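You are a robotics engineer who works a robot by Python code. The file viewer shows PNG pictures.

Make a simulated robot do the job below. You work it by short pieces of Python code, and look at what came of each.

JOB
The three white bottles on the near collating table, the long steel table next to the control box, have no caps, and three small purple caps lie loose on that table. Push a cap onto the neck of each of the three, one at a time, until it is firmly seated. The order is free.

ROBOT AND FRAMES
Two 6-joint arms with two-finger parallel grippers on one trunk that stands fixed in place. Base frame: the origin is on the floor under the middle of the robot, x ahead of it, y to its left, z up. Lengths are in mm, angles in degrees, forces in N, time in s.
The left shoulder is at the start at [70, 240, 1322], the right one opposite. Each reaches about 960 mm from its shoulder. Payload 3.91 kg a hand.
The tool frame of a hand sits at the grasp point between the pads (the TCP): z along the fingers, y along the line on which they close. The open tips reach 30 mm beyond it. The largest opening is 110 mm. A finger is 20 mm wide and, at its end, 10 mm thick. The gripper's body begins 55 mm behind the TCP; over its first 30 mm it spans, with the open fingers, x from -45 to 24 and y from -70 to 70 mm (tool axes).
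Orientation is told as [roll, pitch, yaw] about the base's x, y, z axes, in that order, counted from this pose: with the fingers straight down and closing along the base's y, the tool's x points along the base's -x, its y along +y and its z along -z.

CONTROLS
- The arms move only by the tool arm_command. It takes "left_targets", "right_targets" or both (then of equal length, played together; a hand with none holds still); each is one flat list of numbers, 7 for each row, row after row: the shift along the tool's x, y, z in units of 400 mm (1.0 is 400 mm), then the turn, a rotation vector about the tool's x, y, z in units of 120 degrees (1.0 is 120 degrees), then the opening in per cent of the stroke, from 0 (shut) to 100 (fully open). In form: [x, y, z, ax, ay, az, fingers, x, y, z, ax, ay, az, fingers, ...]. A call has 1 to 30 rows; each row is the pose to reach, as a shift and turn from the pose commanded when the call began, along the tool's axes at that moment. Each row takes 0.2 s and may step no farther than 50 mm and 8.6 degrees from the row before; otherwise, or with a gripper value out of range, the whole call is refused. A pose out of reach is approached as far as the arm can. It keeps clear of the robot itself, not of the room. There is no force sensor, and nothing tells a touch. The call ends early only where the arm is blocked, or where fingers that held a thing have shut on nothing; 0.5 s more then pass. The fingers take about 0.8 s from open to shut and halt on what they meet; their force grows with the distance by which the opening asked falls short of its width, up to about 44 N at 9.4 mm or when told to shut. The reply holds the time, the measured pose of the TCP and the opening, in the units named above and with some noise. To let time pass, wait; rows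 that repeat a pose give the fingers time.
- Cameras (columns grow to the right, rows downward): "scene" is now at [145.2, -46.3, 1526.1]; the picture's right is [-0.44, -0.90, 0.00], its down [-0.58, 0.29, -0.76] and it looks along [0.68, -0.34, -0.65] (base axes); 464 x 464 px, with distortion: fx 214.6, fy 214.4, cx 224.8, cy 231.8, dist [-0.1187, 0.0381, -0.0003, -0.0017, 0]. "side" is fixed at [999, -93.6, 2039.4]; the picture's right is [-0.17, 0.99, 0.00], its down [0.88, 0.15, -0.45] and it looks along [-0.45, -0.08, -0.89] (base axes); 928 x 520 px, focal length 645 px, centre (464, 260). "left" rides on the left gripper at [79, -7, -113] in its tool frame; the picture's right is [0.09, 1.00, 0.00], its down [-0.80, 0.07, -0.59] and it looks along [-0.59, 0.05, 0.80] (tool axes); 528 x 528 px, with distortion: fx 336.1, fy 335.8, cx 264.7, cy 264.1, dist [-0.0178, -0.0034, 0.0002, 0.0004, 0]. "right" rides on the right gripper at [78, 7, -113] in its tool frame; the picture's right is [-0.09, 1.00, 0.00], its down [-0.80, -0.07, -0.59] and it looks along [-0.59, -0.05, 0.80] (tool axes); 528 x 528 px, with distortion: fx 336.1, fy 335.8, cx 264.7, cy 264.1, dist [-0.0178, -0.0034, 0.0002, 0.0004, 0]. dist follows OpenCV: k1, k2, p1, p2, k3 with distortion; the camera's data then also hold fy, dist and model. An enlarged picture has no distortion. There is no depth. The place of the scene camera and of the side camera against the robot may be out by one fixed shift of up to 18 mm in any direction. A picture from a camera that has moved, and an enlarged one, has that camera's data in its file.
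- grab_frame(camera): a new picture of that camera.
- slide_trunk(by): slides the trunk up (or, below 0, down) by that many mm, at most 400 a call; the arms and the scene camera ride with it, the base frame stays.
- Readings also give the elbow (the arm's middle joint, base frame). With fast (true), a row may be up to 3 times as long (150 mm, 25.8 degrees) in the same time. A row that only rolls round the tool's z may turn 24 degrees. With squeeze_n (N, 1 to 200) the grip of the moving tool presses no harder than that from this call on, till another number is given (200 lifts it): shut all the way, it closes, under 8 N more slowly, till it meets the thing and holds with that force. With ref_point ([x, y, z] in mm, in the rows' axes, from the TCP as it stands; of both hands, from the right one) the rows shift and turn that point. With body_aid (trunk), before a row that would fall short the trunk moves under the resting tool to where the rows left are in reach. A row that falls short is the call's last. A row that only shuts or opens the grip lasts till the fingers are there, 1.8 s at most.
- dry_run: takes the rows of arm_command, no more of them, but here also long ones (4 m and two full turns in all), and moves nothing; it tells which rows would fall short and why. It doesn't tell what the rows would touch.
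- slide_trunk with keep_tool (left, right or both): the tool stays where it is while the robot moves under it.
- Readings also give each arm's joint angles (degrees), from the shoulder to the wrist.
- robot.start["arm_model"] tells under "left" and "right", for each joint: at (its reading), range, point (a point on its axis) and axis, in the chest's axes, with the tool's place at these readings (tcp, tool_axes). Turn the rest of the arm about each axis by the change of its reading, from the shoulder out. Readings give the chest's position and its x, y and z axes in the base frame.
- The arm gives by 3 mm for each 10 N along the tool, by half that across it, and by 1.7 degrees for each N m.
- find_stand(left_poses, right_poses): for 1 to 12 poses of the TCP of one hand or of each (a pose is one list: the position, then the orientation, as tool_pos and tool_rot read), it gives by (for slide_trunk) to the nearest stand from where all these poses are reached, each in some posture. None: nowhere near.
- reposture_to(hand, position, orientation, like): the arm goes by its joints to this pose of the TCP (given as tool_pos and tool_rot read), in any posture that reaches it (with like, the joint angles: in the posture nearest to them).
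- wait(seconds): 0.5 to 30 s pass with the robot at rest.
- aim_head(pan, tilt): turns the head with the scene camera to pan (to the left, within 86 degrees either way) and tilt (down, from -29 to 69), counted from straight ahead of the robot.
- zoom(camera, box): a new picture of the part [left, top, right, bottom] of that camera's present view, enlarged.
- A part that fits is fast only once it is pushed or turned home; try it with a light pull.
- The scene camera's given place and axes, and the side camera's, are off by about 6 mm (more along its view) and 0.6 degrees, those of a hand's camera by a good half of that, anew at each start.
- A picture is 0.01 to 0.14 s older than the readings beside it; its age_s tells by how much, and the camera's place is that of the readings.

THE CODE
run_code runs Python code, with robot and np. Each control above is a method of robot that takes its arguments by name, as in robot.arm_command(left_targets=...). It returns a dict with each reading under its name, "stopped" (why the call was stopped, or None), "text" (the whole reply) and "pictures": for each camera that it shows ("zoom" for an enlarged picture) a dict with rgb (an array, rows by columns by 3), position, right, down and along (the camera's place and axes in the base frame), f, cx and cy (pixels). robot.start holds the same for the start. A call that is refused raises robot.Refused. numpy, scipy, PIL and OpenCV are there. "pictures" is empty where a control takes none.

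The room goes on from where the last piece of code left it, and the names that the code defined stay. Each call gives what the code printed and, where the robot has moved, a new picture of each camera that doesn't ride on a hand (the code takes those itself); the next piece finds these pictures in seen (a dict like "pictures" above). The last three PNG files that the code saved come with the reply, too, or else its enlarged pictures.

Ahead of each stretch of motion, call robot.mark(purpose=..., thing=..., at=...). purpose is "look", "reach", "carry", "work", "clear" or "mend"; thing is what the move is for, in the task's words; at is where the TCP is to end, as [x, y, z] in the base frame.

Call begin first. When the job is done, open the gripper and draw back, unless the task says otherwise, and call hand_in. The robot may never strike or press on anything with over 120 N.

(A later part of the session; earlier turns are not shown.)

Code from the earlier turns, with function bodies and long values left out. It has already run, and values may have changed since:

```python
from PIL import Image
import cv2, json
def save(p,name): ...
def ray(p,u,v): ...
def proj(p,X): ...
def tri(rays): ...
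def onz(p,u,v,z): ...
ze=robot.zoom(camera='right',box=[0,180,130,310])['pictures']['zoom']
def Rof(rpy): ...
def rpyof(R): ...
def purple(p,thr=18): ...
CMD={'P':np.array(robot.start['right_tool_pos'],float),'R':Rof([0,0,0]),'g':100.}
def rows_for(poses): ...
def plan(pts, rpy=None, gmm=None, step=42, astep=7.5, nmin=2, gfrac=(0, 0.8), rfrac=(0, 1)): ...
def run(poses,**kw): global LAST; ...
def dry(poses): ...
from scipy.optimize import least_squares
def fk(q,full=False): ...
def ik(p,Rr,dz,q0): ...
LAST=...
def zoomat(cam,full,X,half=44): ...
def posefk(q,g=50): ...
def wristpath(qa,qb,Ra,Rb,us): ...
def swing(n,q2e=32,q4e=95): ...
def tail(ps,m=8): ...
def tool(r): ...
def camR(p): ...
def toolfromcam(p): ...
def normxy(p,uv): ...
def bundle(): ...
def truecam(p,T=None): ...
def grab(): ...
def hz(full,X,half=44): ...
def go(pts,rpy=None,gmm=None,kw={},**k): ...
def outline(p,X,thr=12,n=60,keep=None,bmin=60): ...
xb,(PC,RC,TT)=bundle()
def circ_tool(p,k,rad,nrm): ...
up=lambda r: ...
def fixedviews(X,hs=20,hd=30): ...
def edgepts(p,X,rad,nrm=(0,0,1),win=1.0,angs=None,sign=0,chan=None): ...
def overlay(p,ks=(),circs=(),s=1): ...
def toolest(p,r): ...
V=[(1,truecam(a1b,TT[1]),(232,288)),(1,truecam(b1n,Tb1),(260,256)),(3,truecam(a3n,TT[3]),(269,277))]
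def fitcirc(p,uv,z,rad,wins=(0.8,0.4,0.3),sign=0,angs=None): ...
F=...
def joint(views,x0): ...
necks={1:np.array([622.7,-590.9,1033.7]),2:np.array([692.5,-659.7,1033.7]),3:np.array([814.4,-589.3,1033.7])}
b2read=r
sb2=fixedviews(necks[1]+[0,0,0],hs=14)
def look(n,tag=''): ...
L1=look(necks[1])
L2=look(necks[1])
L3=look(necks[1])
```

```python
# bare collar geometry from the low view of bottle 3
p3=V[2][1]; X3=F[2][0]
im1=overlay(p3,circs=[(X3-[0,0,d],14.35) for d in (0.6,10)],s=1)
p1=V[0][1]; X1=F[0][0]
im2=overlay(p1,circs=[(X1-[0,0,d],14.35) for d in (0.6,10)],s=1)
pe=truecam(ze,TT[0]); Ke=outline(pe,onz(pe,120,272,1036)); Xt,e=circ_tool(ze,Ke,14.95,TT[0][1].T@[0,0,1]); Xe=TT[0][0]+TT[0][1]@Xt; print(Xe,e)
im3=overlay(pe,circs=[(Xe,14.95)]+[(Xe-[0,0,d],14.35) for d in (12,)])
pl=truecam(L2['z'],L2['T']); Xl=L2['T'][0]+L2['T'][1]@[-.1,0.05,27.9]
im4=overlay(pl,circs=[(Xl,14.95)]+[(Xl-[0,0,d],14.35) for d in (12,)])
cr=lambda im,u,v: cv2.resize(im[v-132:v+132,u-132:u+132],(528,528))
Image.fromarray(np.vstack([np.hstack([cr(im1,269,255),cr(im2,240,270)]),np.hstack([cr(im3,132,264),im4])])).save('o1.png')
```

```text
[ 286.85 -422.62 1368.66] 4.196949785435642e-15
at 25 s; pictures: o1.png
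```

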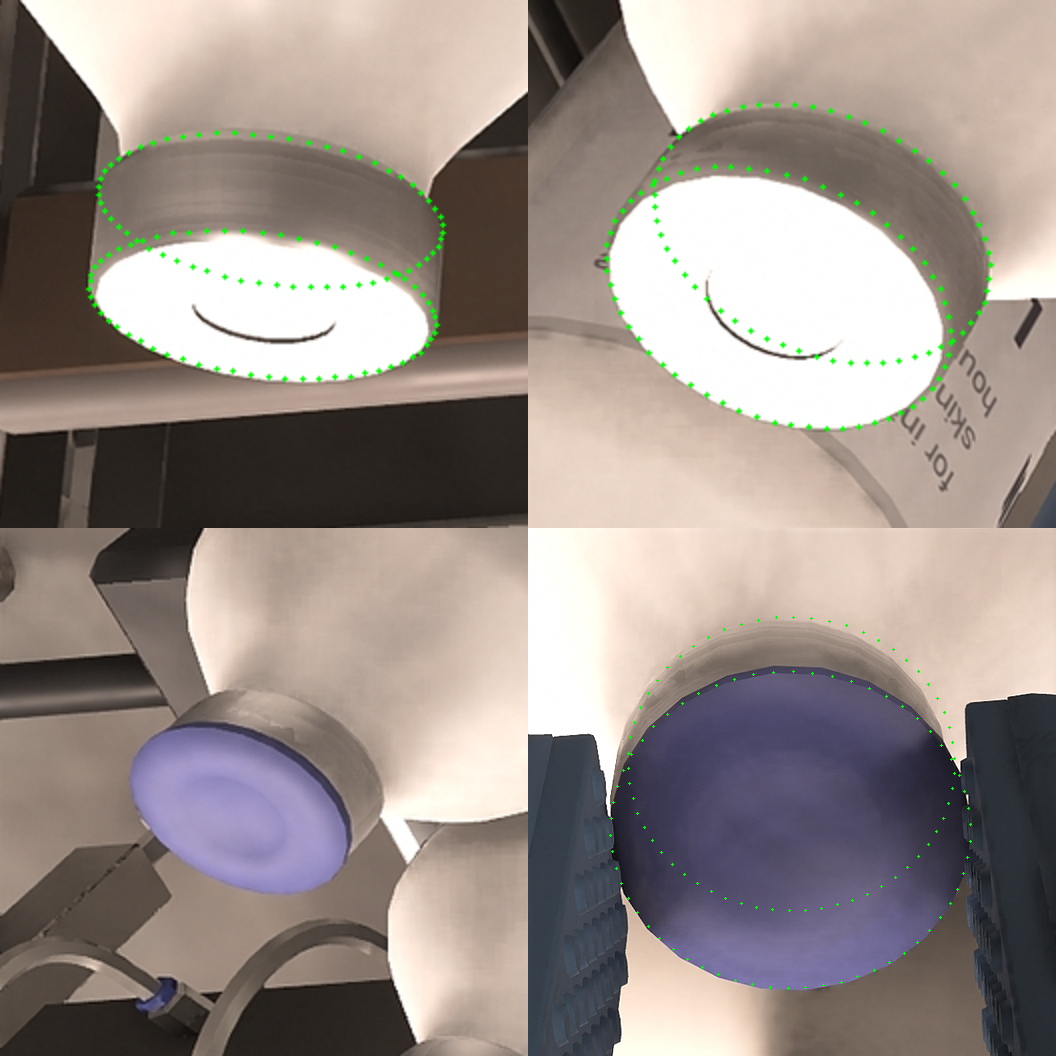

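```python
Xe,re_,Ke=fitcirc(pe,(120,272),1036,14.95,wins=(1.5,.6,.4)); print(Xe,re_)
ims=[cr(overlay(pe,circs=[(Xe,re_)]+[(Xe-[0,0,d*re_/14.95],14.35*re_/14.95)]),132,264) for d in (10.5,12)]
def collar_off(L,dz):
    # collar's lower edge relative to the tool, horizontal offset in base axes
    p=truecam(L['z'],L['T']); Xc=L['T'][0]+L['T'][1]@CAPT; X=Xc-[0,0,dz]
    X0=X.copy()
    for w in (1.2,.6,.4):
        K=edgepts(p,X,14.35,win=w,sign=1,angs=np.r_[120:241:3]); Q=np.array([onz(p,*u,X[2]) for u in K])
        s=least_squares(lambda x:np.linalg.norm(Q[:,:2]-x,axis=1)-14.35,X[:2],loss='cauchy',f_scale=.1); X=np.r_[s.x,X[2]]
    return X-X0,overlay(p,[K])
CAPT=np.array([-.1,0.05,27.9])
res=[collar_off(L,d) for L,d in ((L1,12),(L2,12),(L3,17))]
print([x[0] for x in res])
Image.fromarray(np.vstack([np.hstack(ims),np.hstack([res[1][1],res[2][1]])])).save('o1.png')
```

```text
[ 480.96 -739.26 1036.  ] 14.966141596661206
[array([ 0.15, -0.3 ,  0.  ]), array([ 0.36, -0.67,  0.  ]), array([ 0.85, -0.57,  0.  ])]
at 25 s; pictures: o1.png
```

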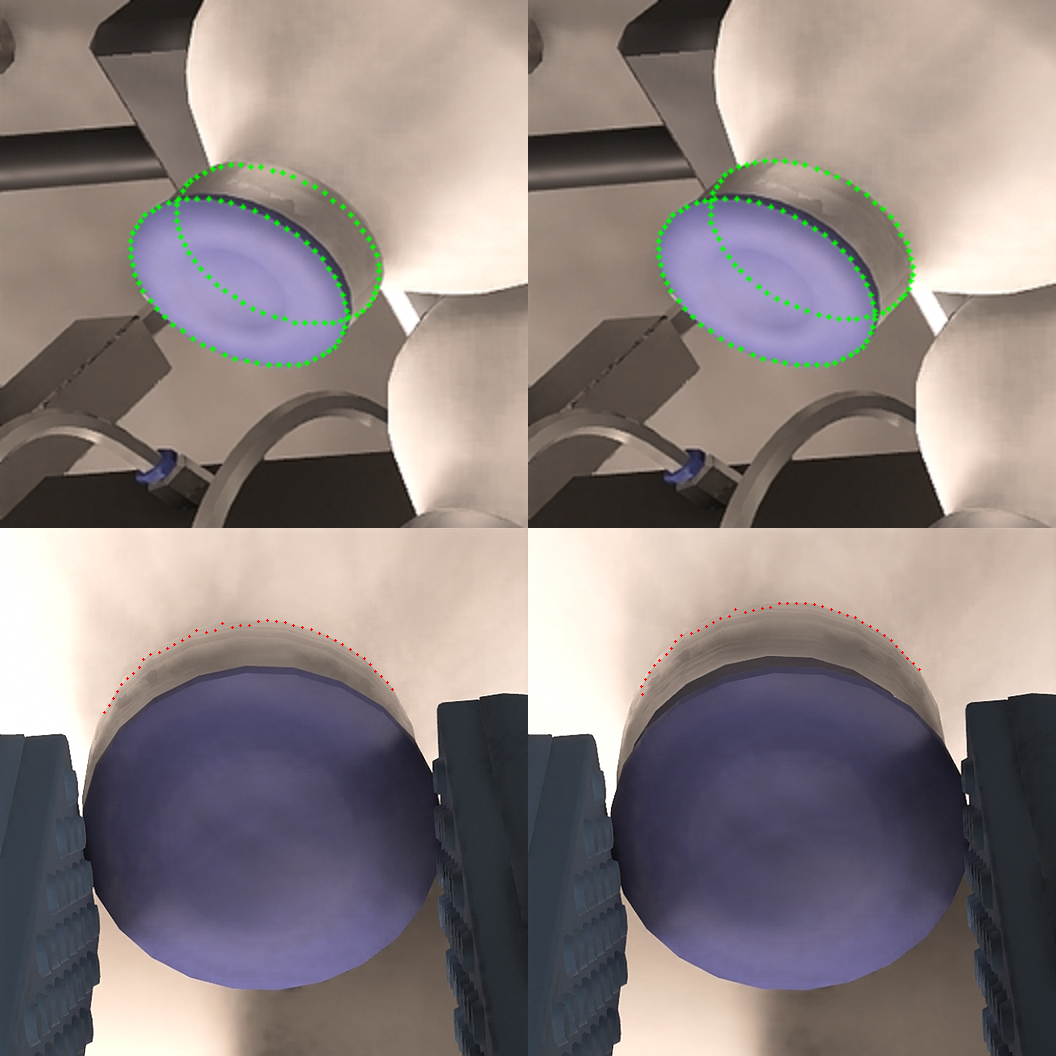

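```python
def shift(a,b,box):
    x0,y0,x1,y1=box
    A=cv2.cvtColor(a['rgb'],cv2.COLOR_RGB2GRAY).astype(np.float32)[y0:y1,x0:x1];B=cv2.cvtColor(b['rgb'],cv2.COLOR_RGB2GRAY).astype(np.float32)[y0:y1,x0:x1]
    cc,M=cv2.findTransformECC(A,B,np.eye(2,3,dtype=np.float32),cv2.MOTION_TRANSLATION,(3,100,1e-6),None,3)
    return np.round(M[:,2]-[b['cx']-a['cx'],b['cy']-a['cy']],2),round(cc,3)
for nm,L in (('L1',L1),('L2',L2),('L3',L3)):
    print(nm,'bottle(side px)',shift(sb2[1],L['side'],(360,370,560,515)),'rail',shift(sb2[1],L['side'],(650,100,900,230)))
for nm,L in (('L2',L2),('L3',L3)):
    print(nm,'cap in hand px',shift(L1['z'],L['z'],(130,410,230,470)),shift(L1['z'],L['z'],(300,400,410,470)))
Image.fromarray(np.vstack([sb2[1]['rgb'],L3['side']['rgb']])).save('o1.png')
for L in (b2read,L1['read'],L2['read'],L3['read']): print(L['chest position'],L['chest axes'][2],L['left_tool_pos'],L['time_s'])
print(L3['read']['text'])
```

```text
L1 bottle(side px) (array([0.09, 0.05]), 0.999) rail (array([-0.58, -0.08]), 0.933)
L2 bottle(side px) (array([0.18, 0.11]), 0.999) rail (array([-0.58, -0.12]), 0.95)
L3 bottle(side px) (array([0.09, 0.04]), 1.0) rail (array([-0.07, -0.01]), 0.998)
L2 cap in hand px (array([-0.98,  0.1 ]), 0.998) (array([-0.96,  0.28]), 0.947)
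L3 cap in hand px (array([-1.39,  0.15]), 0.981) (array([-0.95,  0.19]), 0.966)
[3.6, -0.3, 1395.2] [0.0029, -0.0004, 1.0] [450.5, 377.8, 1284.4] 21.4
[3.2, 0.2, 1395.3] [0.0025, -0.0001, 1.0] [450.0, 378.2, 1284.5] 22.3
[2.1, 2.6, 1396.1] [0.0004, 0.0018, 1.0] [448.4, 380.3, 1287.2] 23.3
[4.3, -1.1, 1395.7] [0.0027, -0.0004, 1.0] [450.5, 377.8, 1286.3] 24.8
time_s: 24.8
left_tool_pos: [450.5, 377.8, 1286.3]
left_tool_rot: [-0.1, 0.1, 0.0]
left_opening: 109.9
left_joint angles: [-17.4, 144.0, 0.0, 122.2, 131.4, -48.4, 24.7]
left_elbow: [189.5, 480.9, 1707.2]
right_tool_pos: [622.0, -590.6, 1069.0]
right_tool_rot: [-0.1, 0.0, -0.2]
right_opening: 28.5
right_joint angles: [38.7, 37.9, 0.0, 67.1, 30.6, -109.5, -14.6]
right_elbow: [285.9, -491.5, 1157.8]
right joints allow a turn about the tool's z of: [180.0, -150.0]
trunk travel left (down, up): [-892.0, 48.0]
chest position: [4.3, -1.1, 1395.7]
chest axes: [[1.0, 0.0001, -0.0027], [-0.0001, 1.0, 0.0004], [0.0027, -0.0004, 1.0]]
head pan, tilt: [-26.2, 40.5]
at 25 s; pictures: o1.png
```

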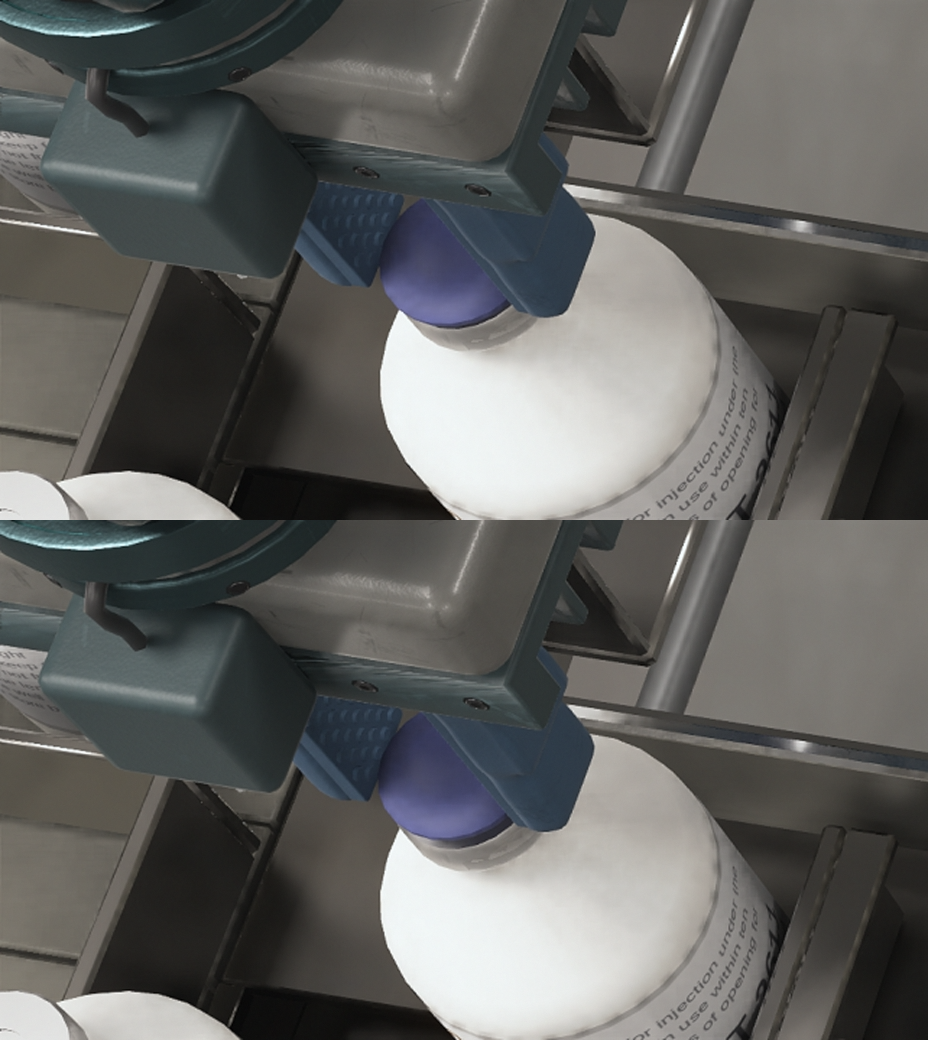

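```python
def seq(*segs):
    # chain several planned stretches into one call
    keep=dict(CMD); out=[]
    for s in segs:
        ps=plan(**s); out+=ps; CMD['P'],CMD['R'],CMD['g']=ps[-1]
    CMD.update(keep); return out
def runc(ps,**kw):
    d=robot.dry_run(right_targets=rows_for(ps))
    if 'every row is in reach' not in d['text']: raise RuntimeError(d['text'])
    return run(ps,**kw)
robot.mark(purpose='mend',thing='purple cap',at=[622.5,-590.7,1064])
r=runc(seq(dict(pts=[[622.7,-590.7,1084]],nmin=3),dict(pts=[[622.7,-590.8,1063]],nmin=5)))
L4=look(necks[1]); print(collar_off(L4,12)[0])
```

```text
t 26.7 stop None cmd [ 622.7 -590.8 1063. ] [-0.25 -0.14 -0.  ] meas [623.1, -591.5, 1065.0] [-0.1, 0.0, -0.2] open 28.5 J [38.6, 37.8, 0.0, 66.4, 30.4, -108.7, -14.9] chest [4.1, -0.9, 1395.8]
 tool [ 623.4  -591.12 1064.33] [-0.11  0.02 -0.14]
[-0.26  0.26  0.  ]
at 27 s; pictures: scene, side, o2.png, o3.png
```

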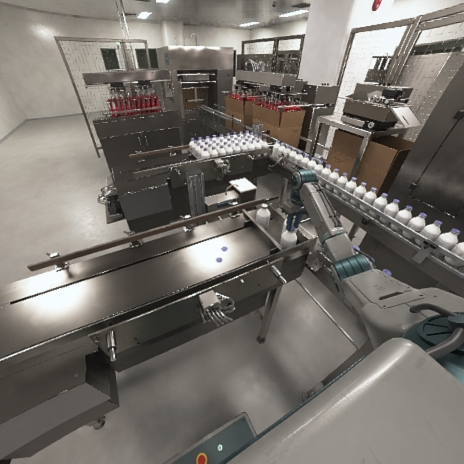

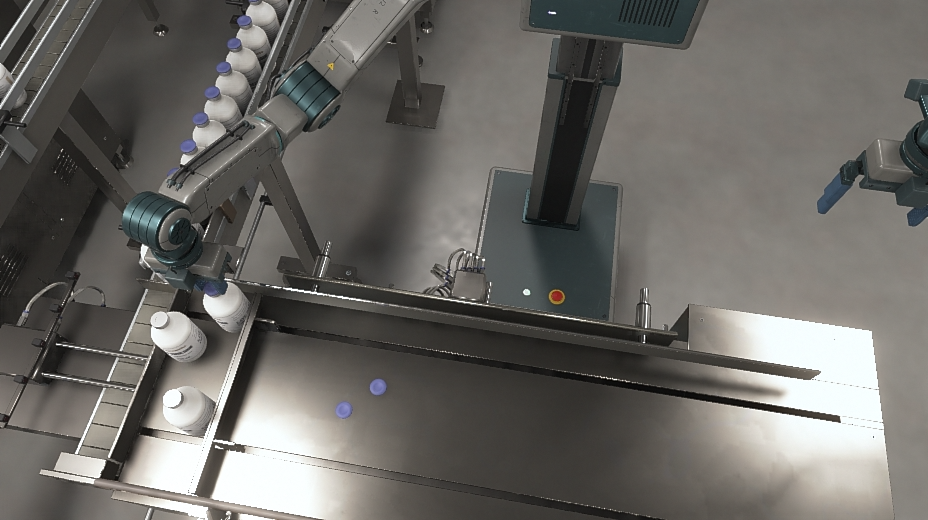

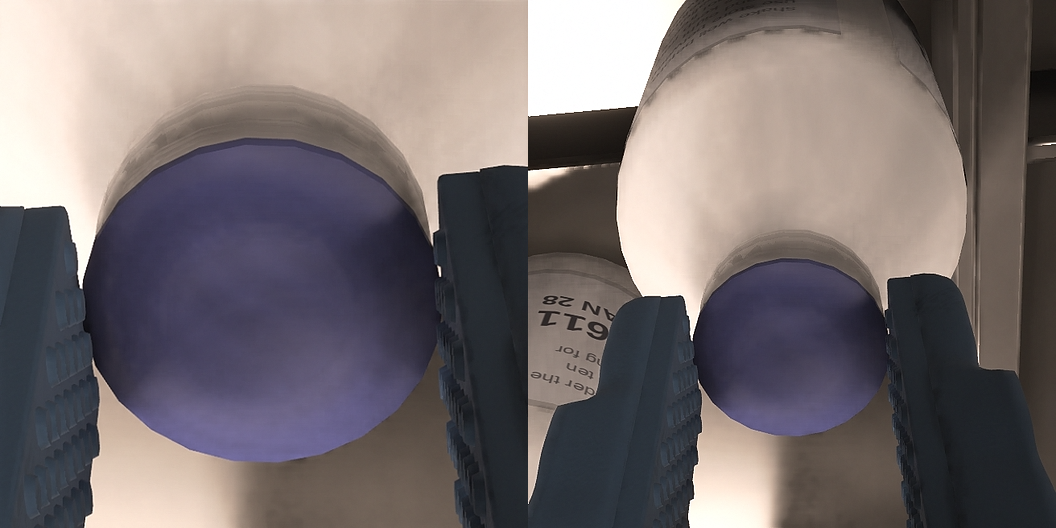

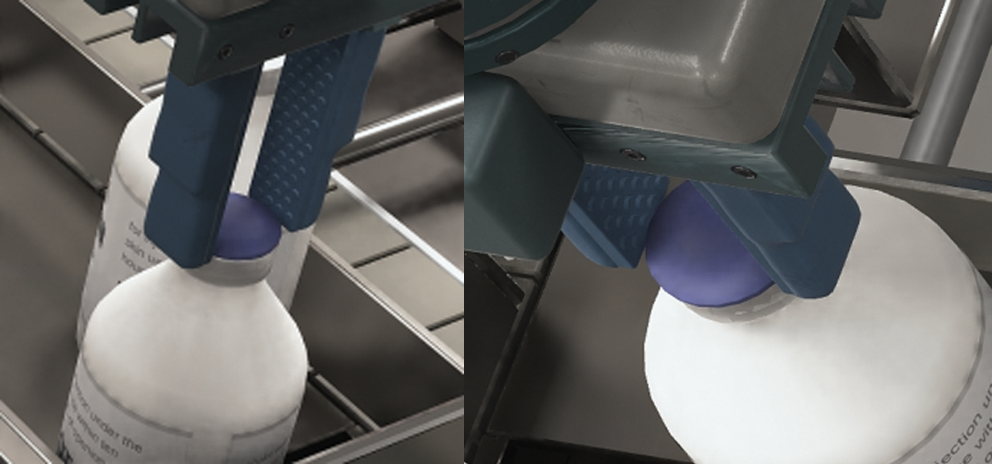

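```python
robot.mark(purpose='work',thing='purple cap on the bottle neck',at=[622.7,-590.8,1067])
ps=[(CMD['P'],CMD['R'],35/1.1)]
keep=CMD['g']; CMD['g']=35/1.1; ps+=plan([[622.4,-590.6,1074]],nmin=3); CMD['g']=keep
r=runc(ps)
L5=look(necks[1])
def capfit(L,n,dz=2.0):
    p=truecam(L['z'],L['T']); uv=proj(p,n+[0,0,dz])[0]
    X,rad,K=fitcirc(p,uv,n[2]+dz,14.95,wins=(1.2,.6,.4),angs=np.r_[-110:111:4])
    Y=X-[0,0,12]
    for w in (1.2,.6,.4):
        K2=edgepts(p,Y,14.35*rad/14.95,win=w,sign=1,angs=np.r_[120:241:3]); Q=np.array([onz(p,*u,Y[2]) for u in K2])
        s=least_squares(lambda x:np.linalg.norm(Q[:,:2]-x,axis=1)-14.35*rad/14.95,Y[:2],loss='cauchy',f_scale=.1); Y=np.r_[s.x,Y[2]]
    print('cap',X,rad,'collar-cap',Y-X); return X
capfit(L5,necks[1])
```

```text
t 28.4 stop None cmd [ 622.4 -590.6 1074. ] [-0.25 -0.14 -0.  ] meas [623.5, -590.3, 1074.9] [-0.1, 0.0, -0.2] open 34.6 J [39.1, 38.1, 0.0, 67.2, 30.6, -110.0, -14.7] chest [4.7, -1.2, 1395.7]
 tool [ 622.81 -590.83 1074.45] [-0.09  0.04 -0.18]
cap [ 623.63 -590.58 1035.7 ] 15.058646514429237 collar-cap [ -0.32   0.17 -12.  ]
at 28 s; pictures: scene, side, o2.png, o3.png
```

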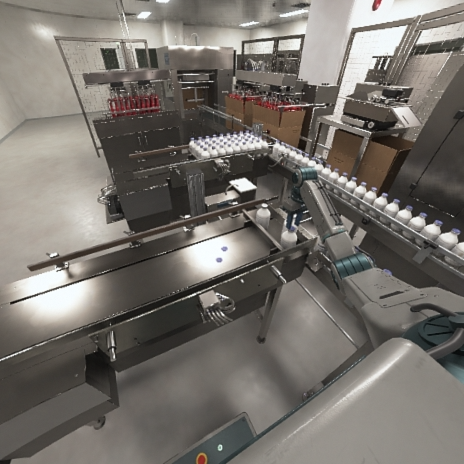

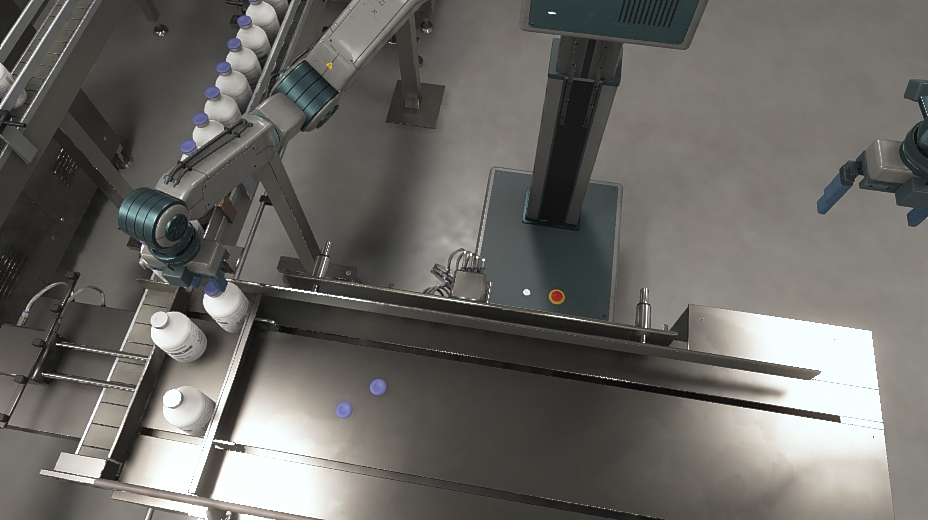

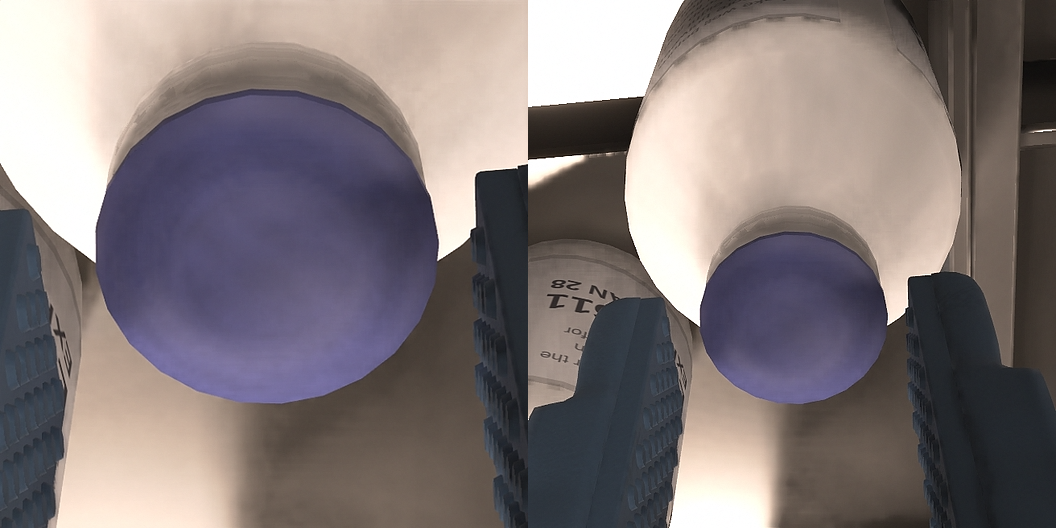

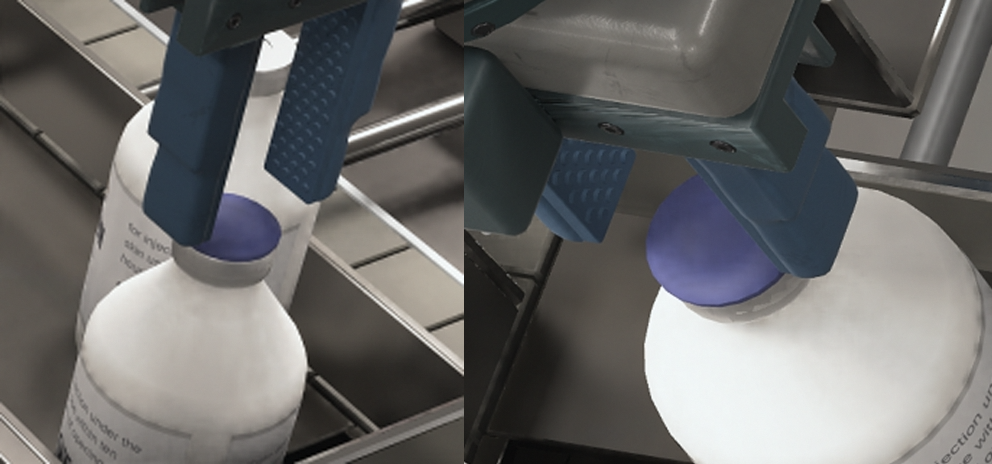

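```python
def withgrip(gmm,*segs):
    keep=CMD['g']; CMD['g']=gmm/1.1; ps=[(CMD['P'],CMD['R'],CMD['g'])]+seq(*segs); CMD['g']=keep; return ps
ps=withgrip(4,dict(pts=[[622.6,-590.6,1062],[623.1,-591.0,1051]],nmin=6)); ps.append(ps[-1])
r=runc(ps)
L6=look(necks[1])
```

```text
t 32.5 stop None cmd [ 623.1 -591.  1051. ] [-0.25 -0.14 -0.  ] meas [622.6, -589.5, 1067.8] [-0.6, -0.7, -0.1] open 4.8 J [38.8, 37.6, 0.0, 66.2, 29.9, -108.1, -15.2] chest [-0.7, 3.9, 1395.7]
 tool [ 622.47 -589.35 1067.59] [-0.63 -0.67 -0.09]
at 33 s; pictures: scene, side, o2.png, o3.png
```

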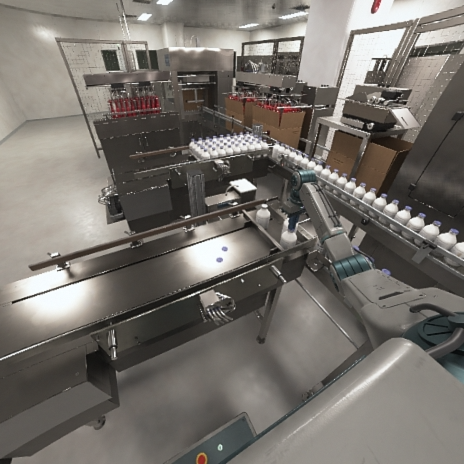

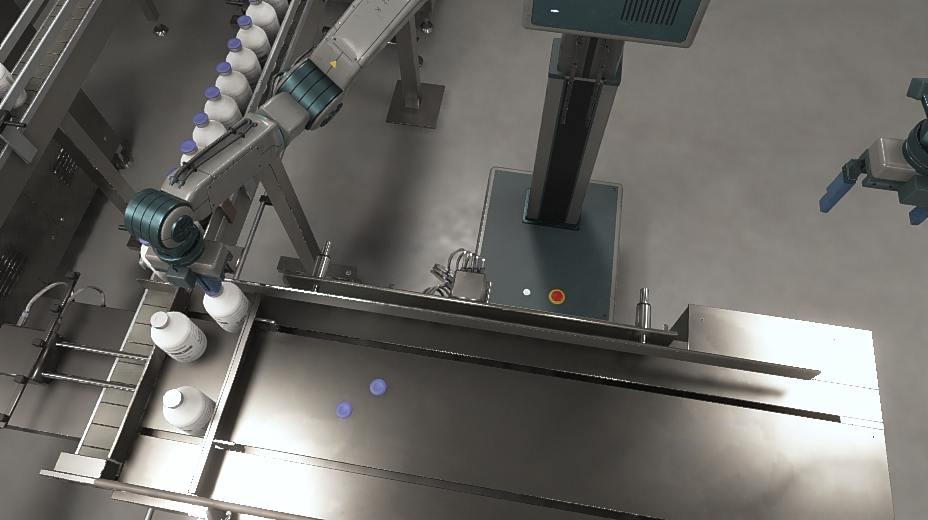

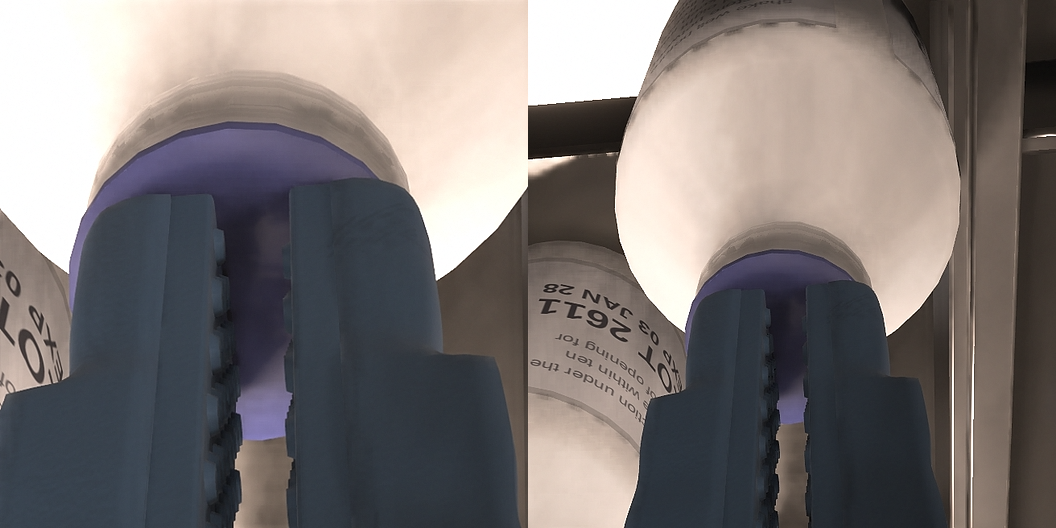

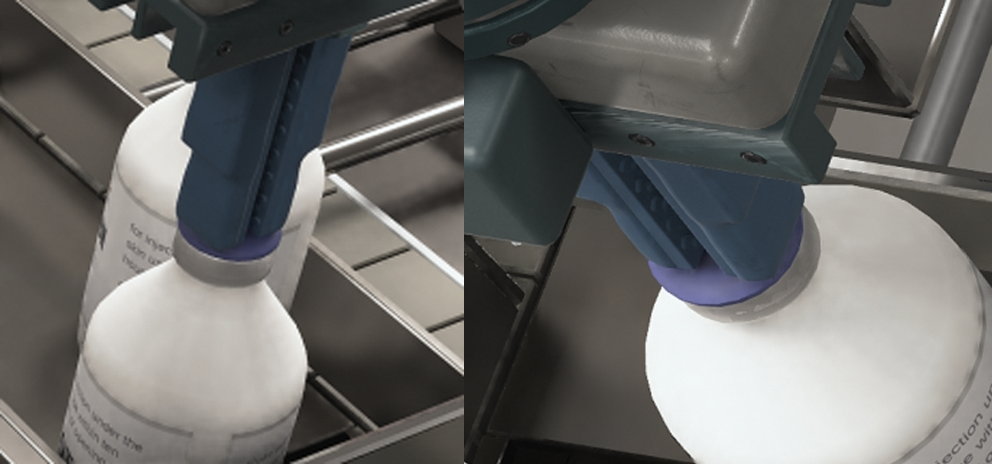

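```python
ps=plan([[622.6,-590.6,1062],[622.5,-590.5,1072]],nmin=4); ps.append((ps[-1][0],ps[-1][1],35/1.1))
r=runc(ps,squeeze_n=200)
L7=look(necks[1]); capfit(L7,necks[1])
print('side px: bottle',shift(L5['side'],L7['side'],(360,370,560,515)),'cap',shift(L5['side'],L7['side'],(385,290,490,340)))
```

```text
t 34.2 stop None cmd [ 622.5 -590.5 1072. ] [-0.25 -0.14 -0.  ] meas [623.4, -589.6, 1071.9] [-0.2, -0.2, 0.0] open 34.6 J [38.8, 38.0, 0.0, 67.5, 30.5, -109.8, -14.6] chest [3.8, -2.0, 1395.2]
 tool [ 623.16 -590.36 1072.34] [-0.27 -0.19 -0.06]
cap [ 622.96 -591.32 1035.7 ] 15.156923782969873 collar-cap [  1.07   0.76 -12.  ]
side px: bottle (array([ 0.7 , -0.17]), 0.999) cap (array([-0.43,  1.71]), 0.96)
at 34 s; pictures: scene, side, o2.png, o3.png
```

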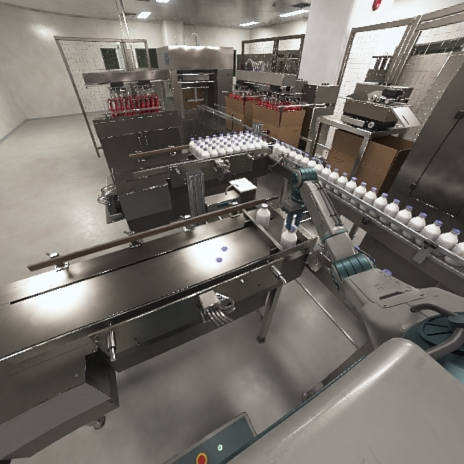

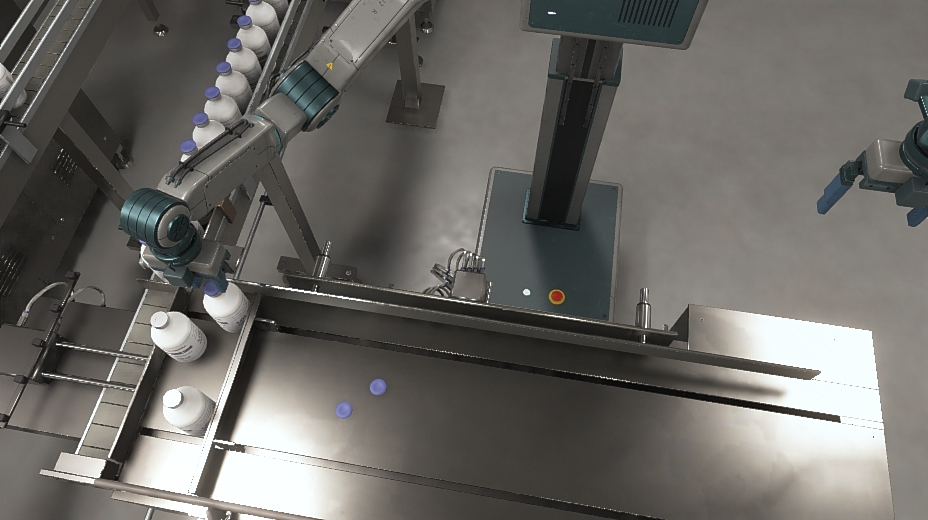

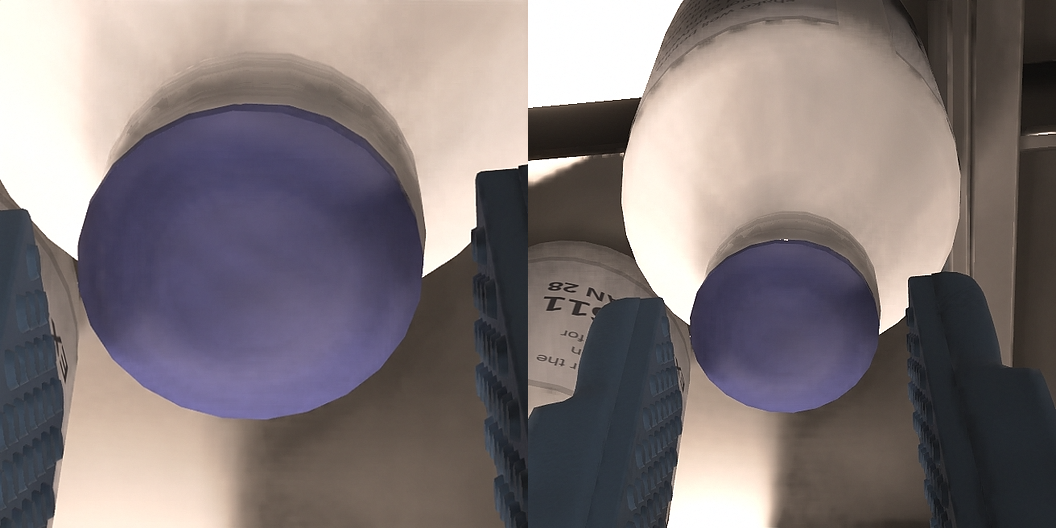

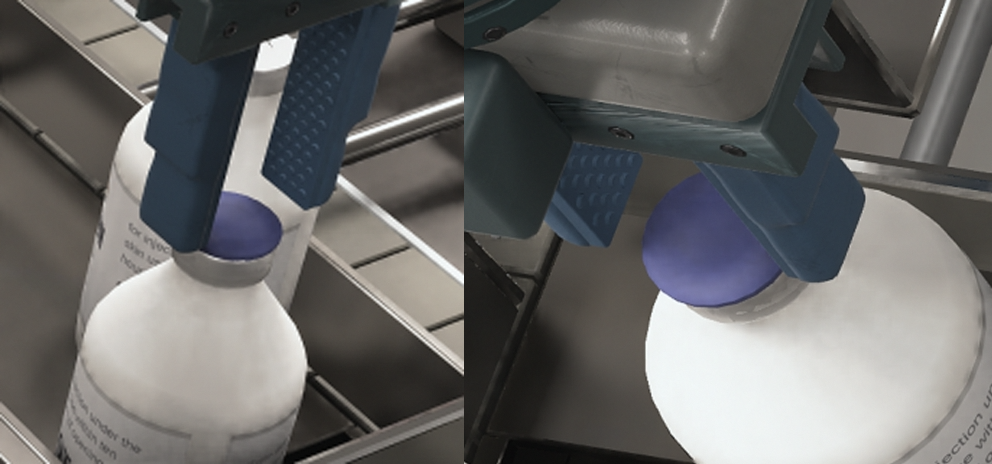

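```python
def cap_in_tool(L,X0,angs=np.r_[-75:76:3,105:135:3,225:256:3]):
    p=truecam(L['z'],L['T']); X,rad,K=fitcirc(p,proj(p,X0)[0],X0[2],14.95,wins=(1.2,.6,.35),angs=angs)
    o=p['position']; X=o+(X-o)*14.95/rad
    return L['T'][1].T@(X-L['T'][0])
for nm,L in (('L1',L1),('L4',L4),('L5',L5),('L7',L7)): print(nm,cap_in_tool(L,necks[1]+[0.4,0,2.3]))
r=go([[622.3,-591.3,1068],[622.3,-591.4,1064.3]],nmin=3)
L8=look(necks[1]); print(cap_in_tool(L8,necks[1]+[0.4,0,2.3]))
```

```text
L1 [ 0.67  0.17 26.58]
L4 [ 0.67  0.09 26.52]
L5 [ 0.47  0.44 36.49]
L7 [-0.07 -1.03 34.79]
t 35.1 stop None cmd [ 622.3 -591.4 1064.3] [-0.25 -0.14 -0.  ] meas [622.1, -590.8, 1065.1] [-0.2, -0.2, -0.1] open 34.6 J [38.4, 37.9, 0.0, 67.0, 30.4, -108.9, -14.7] chest [3.6, -2.0, 1395.2]
 tool [ 621.86 -590.99 1065.27] [-0.28 -0.13 -0.12]
[-0.19 -0.64 27.42]
at 35 s; pictures: scene, side, o2.png, o3.png
```

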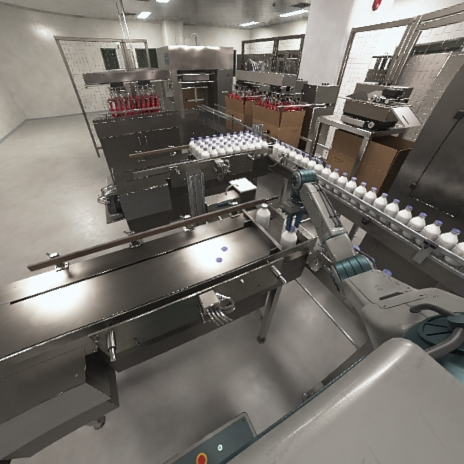

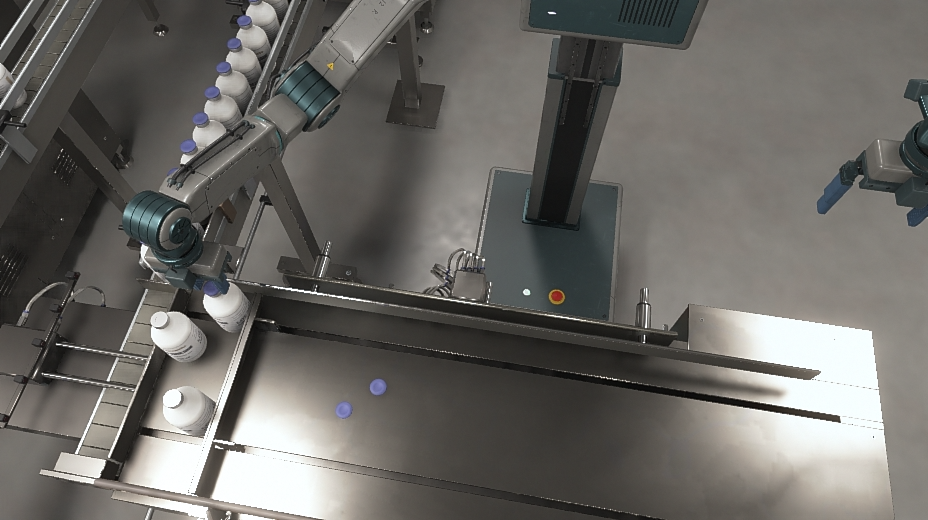

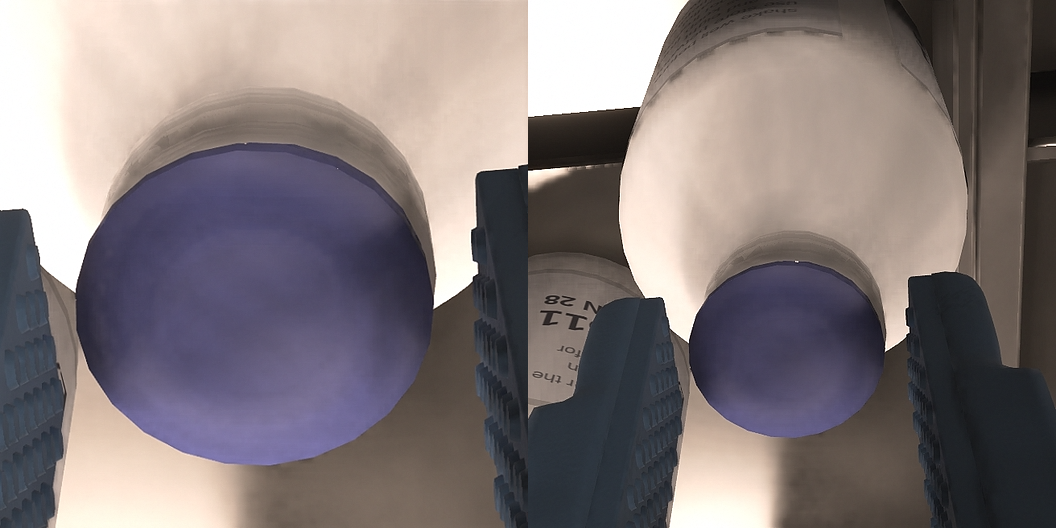

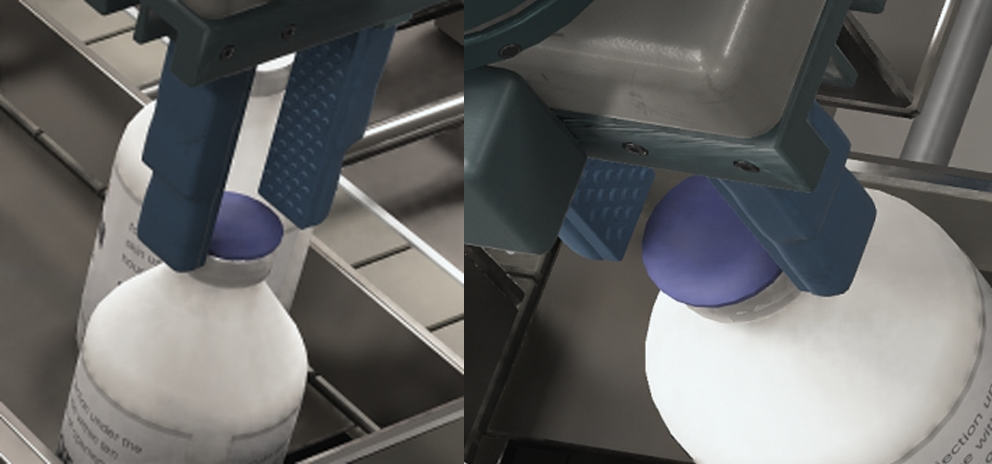

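```python
r=run([(CMD['P'],CMD['R'],0.)],squeeze_n=15)
L9=look(necks[1]); print(cap_in_tool(L9,necks[1]+[0.4,0,2.3]),collar_off(L8,12.8)[0],collar_off(L9,12.8)[0])
print('side px: bottle',shift(L8['side'],L9['side'],(360,370,560,515)),'cap',shift(L8['side'],L9['side'],(372,270,420,330)))
```

```text
t 36.1 stop None cmd [ 622.3 -591.4 1064.3] [-0.25 -0.14 -0.  ] meas [622.3, -591.3, 1064.7] [-0.2, 0.2, 0.0] open 28.9 J [38.6, 37.8, 0.0, 66.6, 30.3, -108.9, -15.0] chest [3.5, -1.8, 1395.2]
 tool [ 622.57 -590.96 1064.93] [-0.15  0.19 -0.01]
[ 0.13  0.17 26.85] [0.36 0.33 0.  ] [0.27 0.72 0.  ]
side px: bottle (array([0.01, 0.02]), 1.0) cap (array([ 0.89, -1.88]), 0.983)
at 36 s; pictures: scene, side, o2.png, o3.png
```

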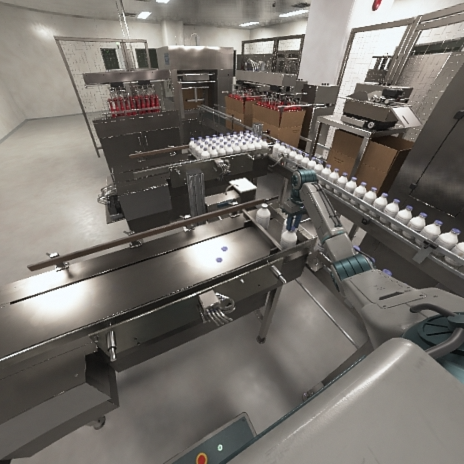

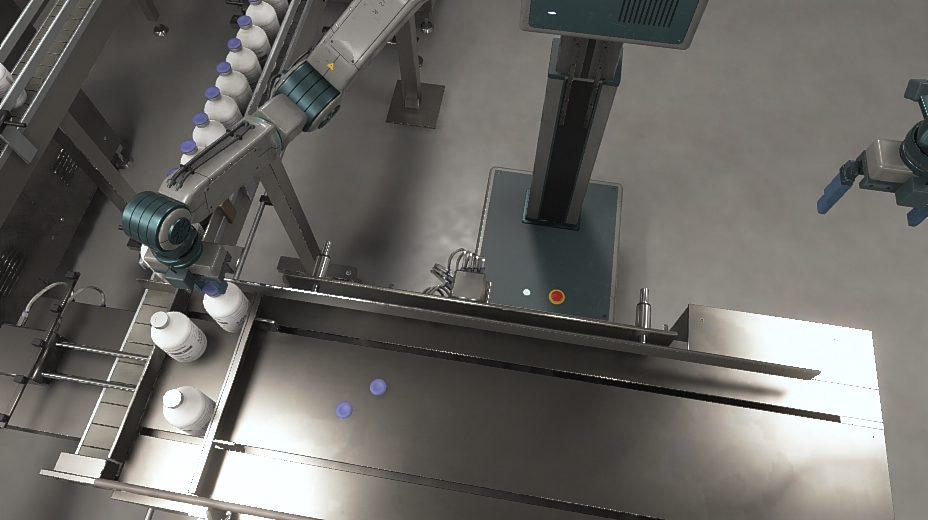

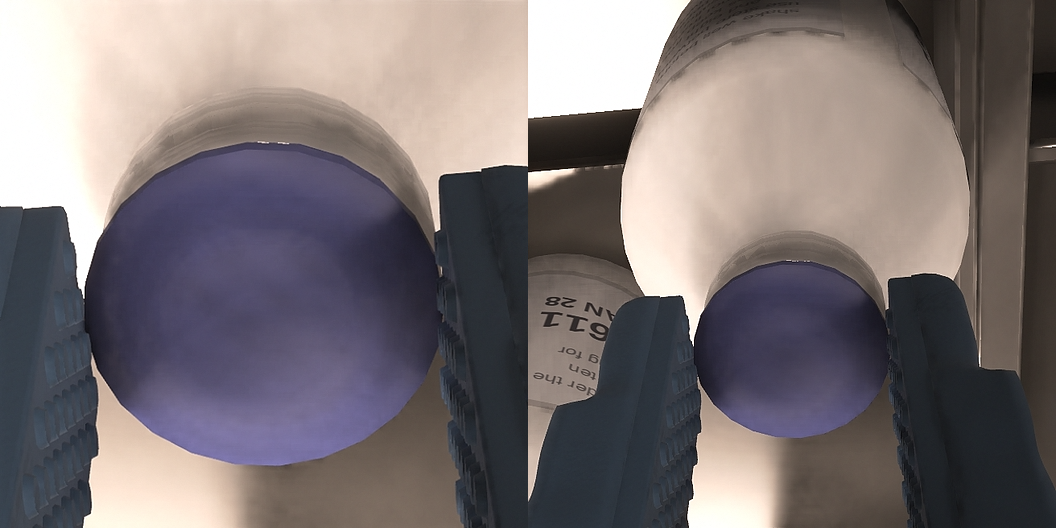

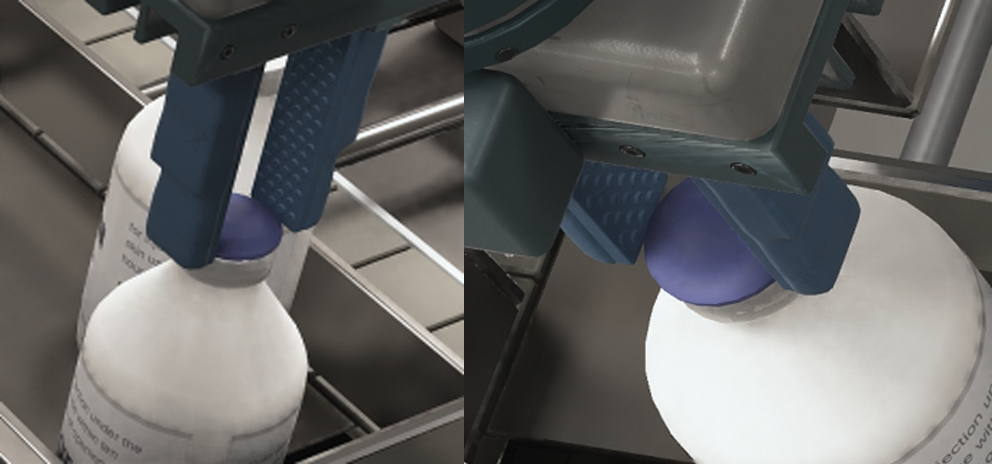

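```python
r=go([CMD['P']+[0,0,2.6]],nmin=4)
L10=look(necks[1]); print(cap_in_tool(L10,necks[1]+[0.4,0,4.3]),collar_off(L10,12.8)[0])
print('side px: bottle',shift(L9['side'],L10['side'],(360,370,560,515)),'hand',shift(L9['side'],L10['side'],(60,60,500,200)))
```

```text
t 37.2 stop None cmd [ 622.3 -591.4 1066.9] [-0.25 -0.14 -0.  ] meas [622.0, -591.6, 1066.6] [-0.2, 0.2, 0.0] open 28.9 J [38.7, 38.0, 0.0, 66.9, 30.5, -109.3, -14.9] chest [3.7, -1.9, 1395.2]
 tool [ 622.11 -591.54 1067.07] [-0.17  0.17 -0.04]
[-0.14  0.12 27.23] [-0.41  1.28  0.  ]
side px: bottle (array([-0.  , -0.02]), 1.0) hand (array([-8.04, -9.17]), 0.995)
at 37 s; pictures: scene, side, o2.png, o3.png
```

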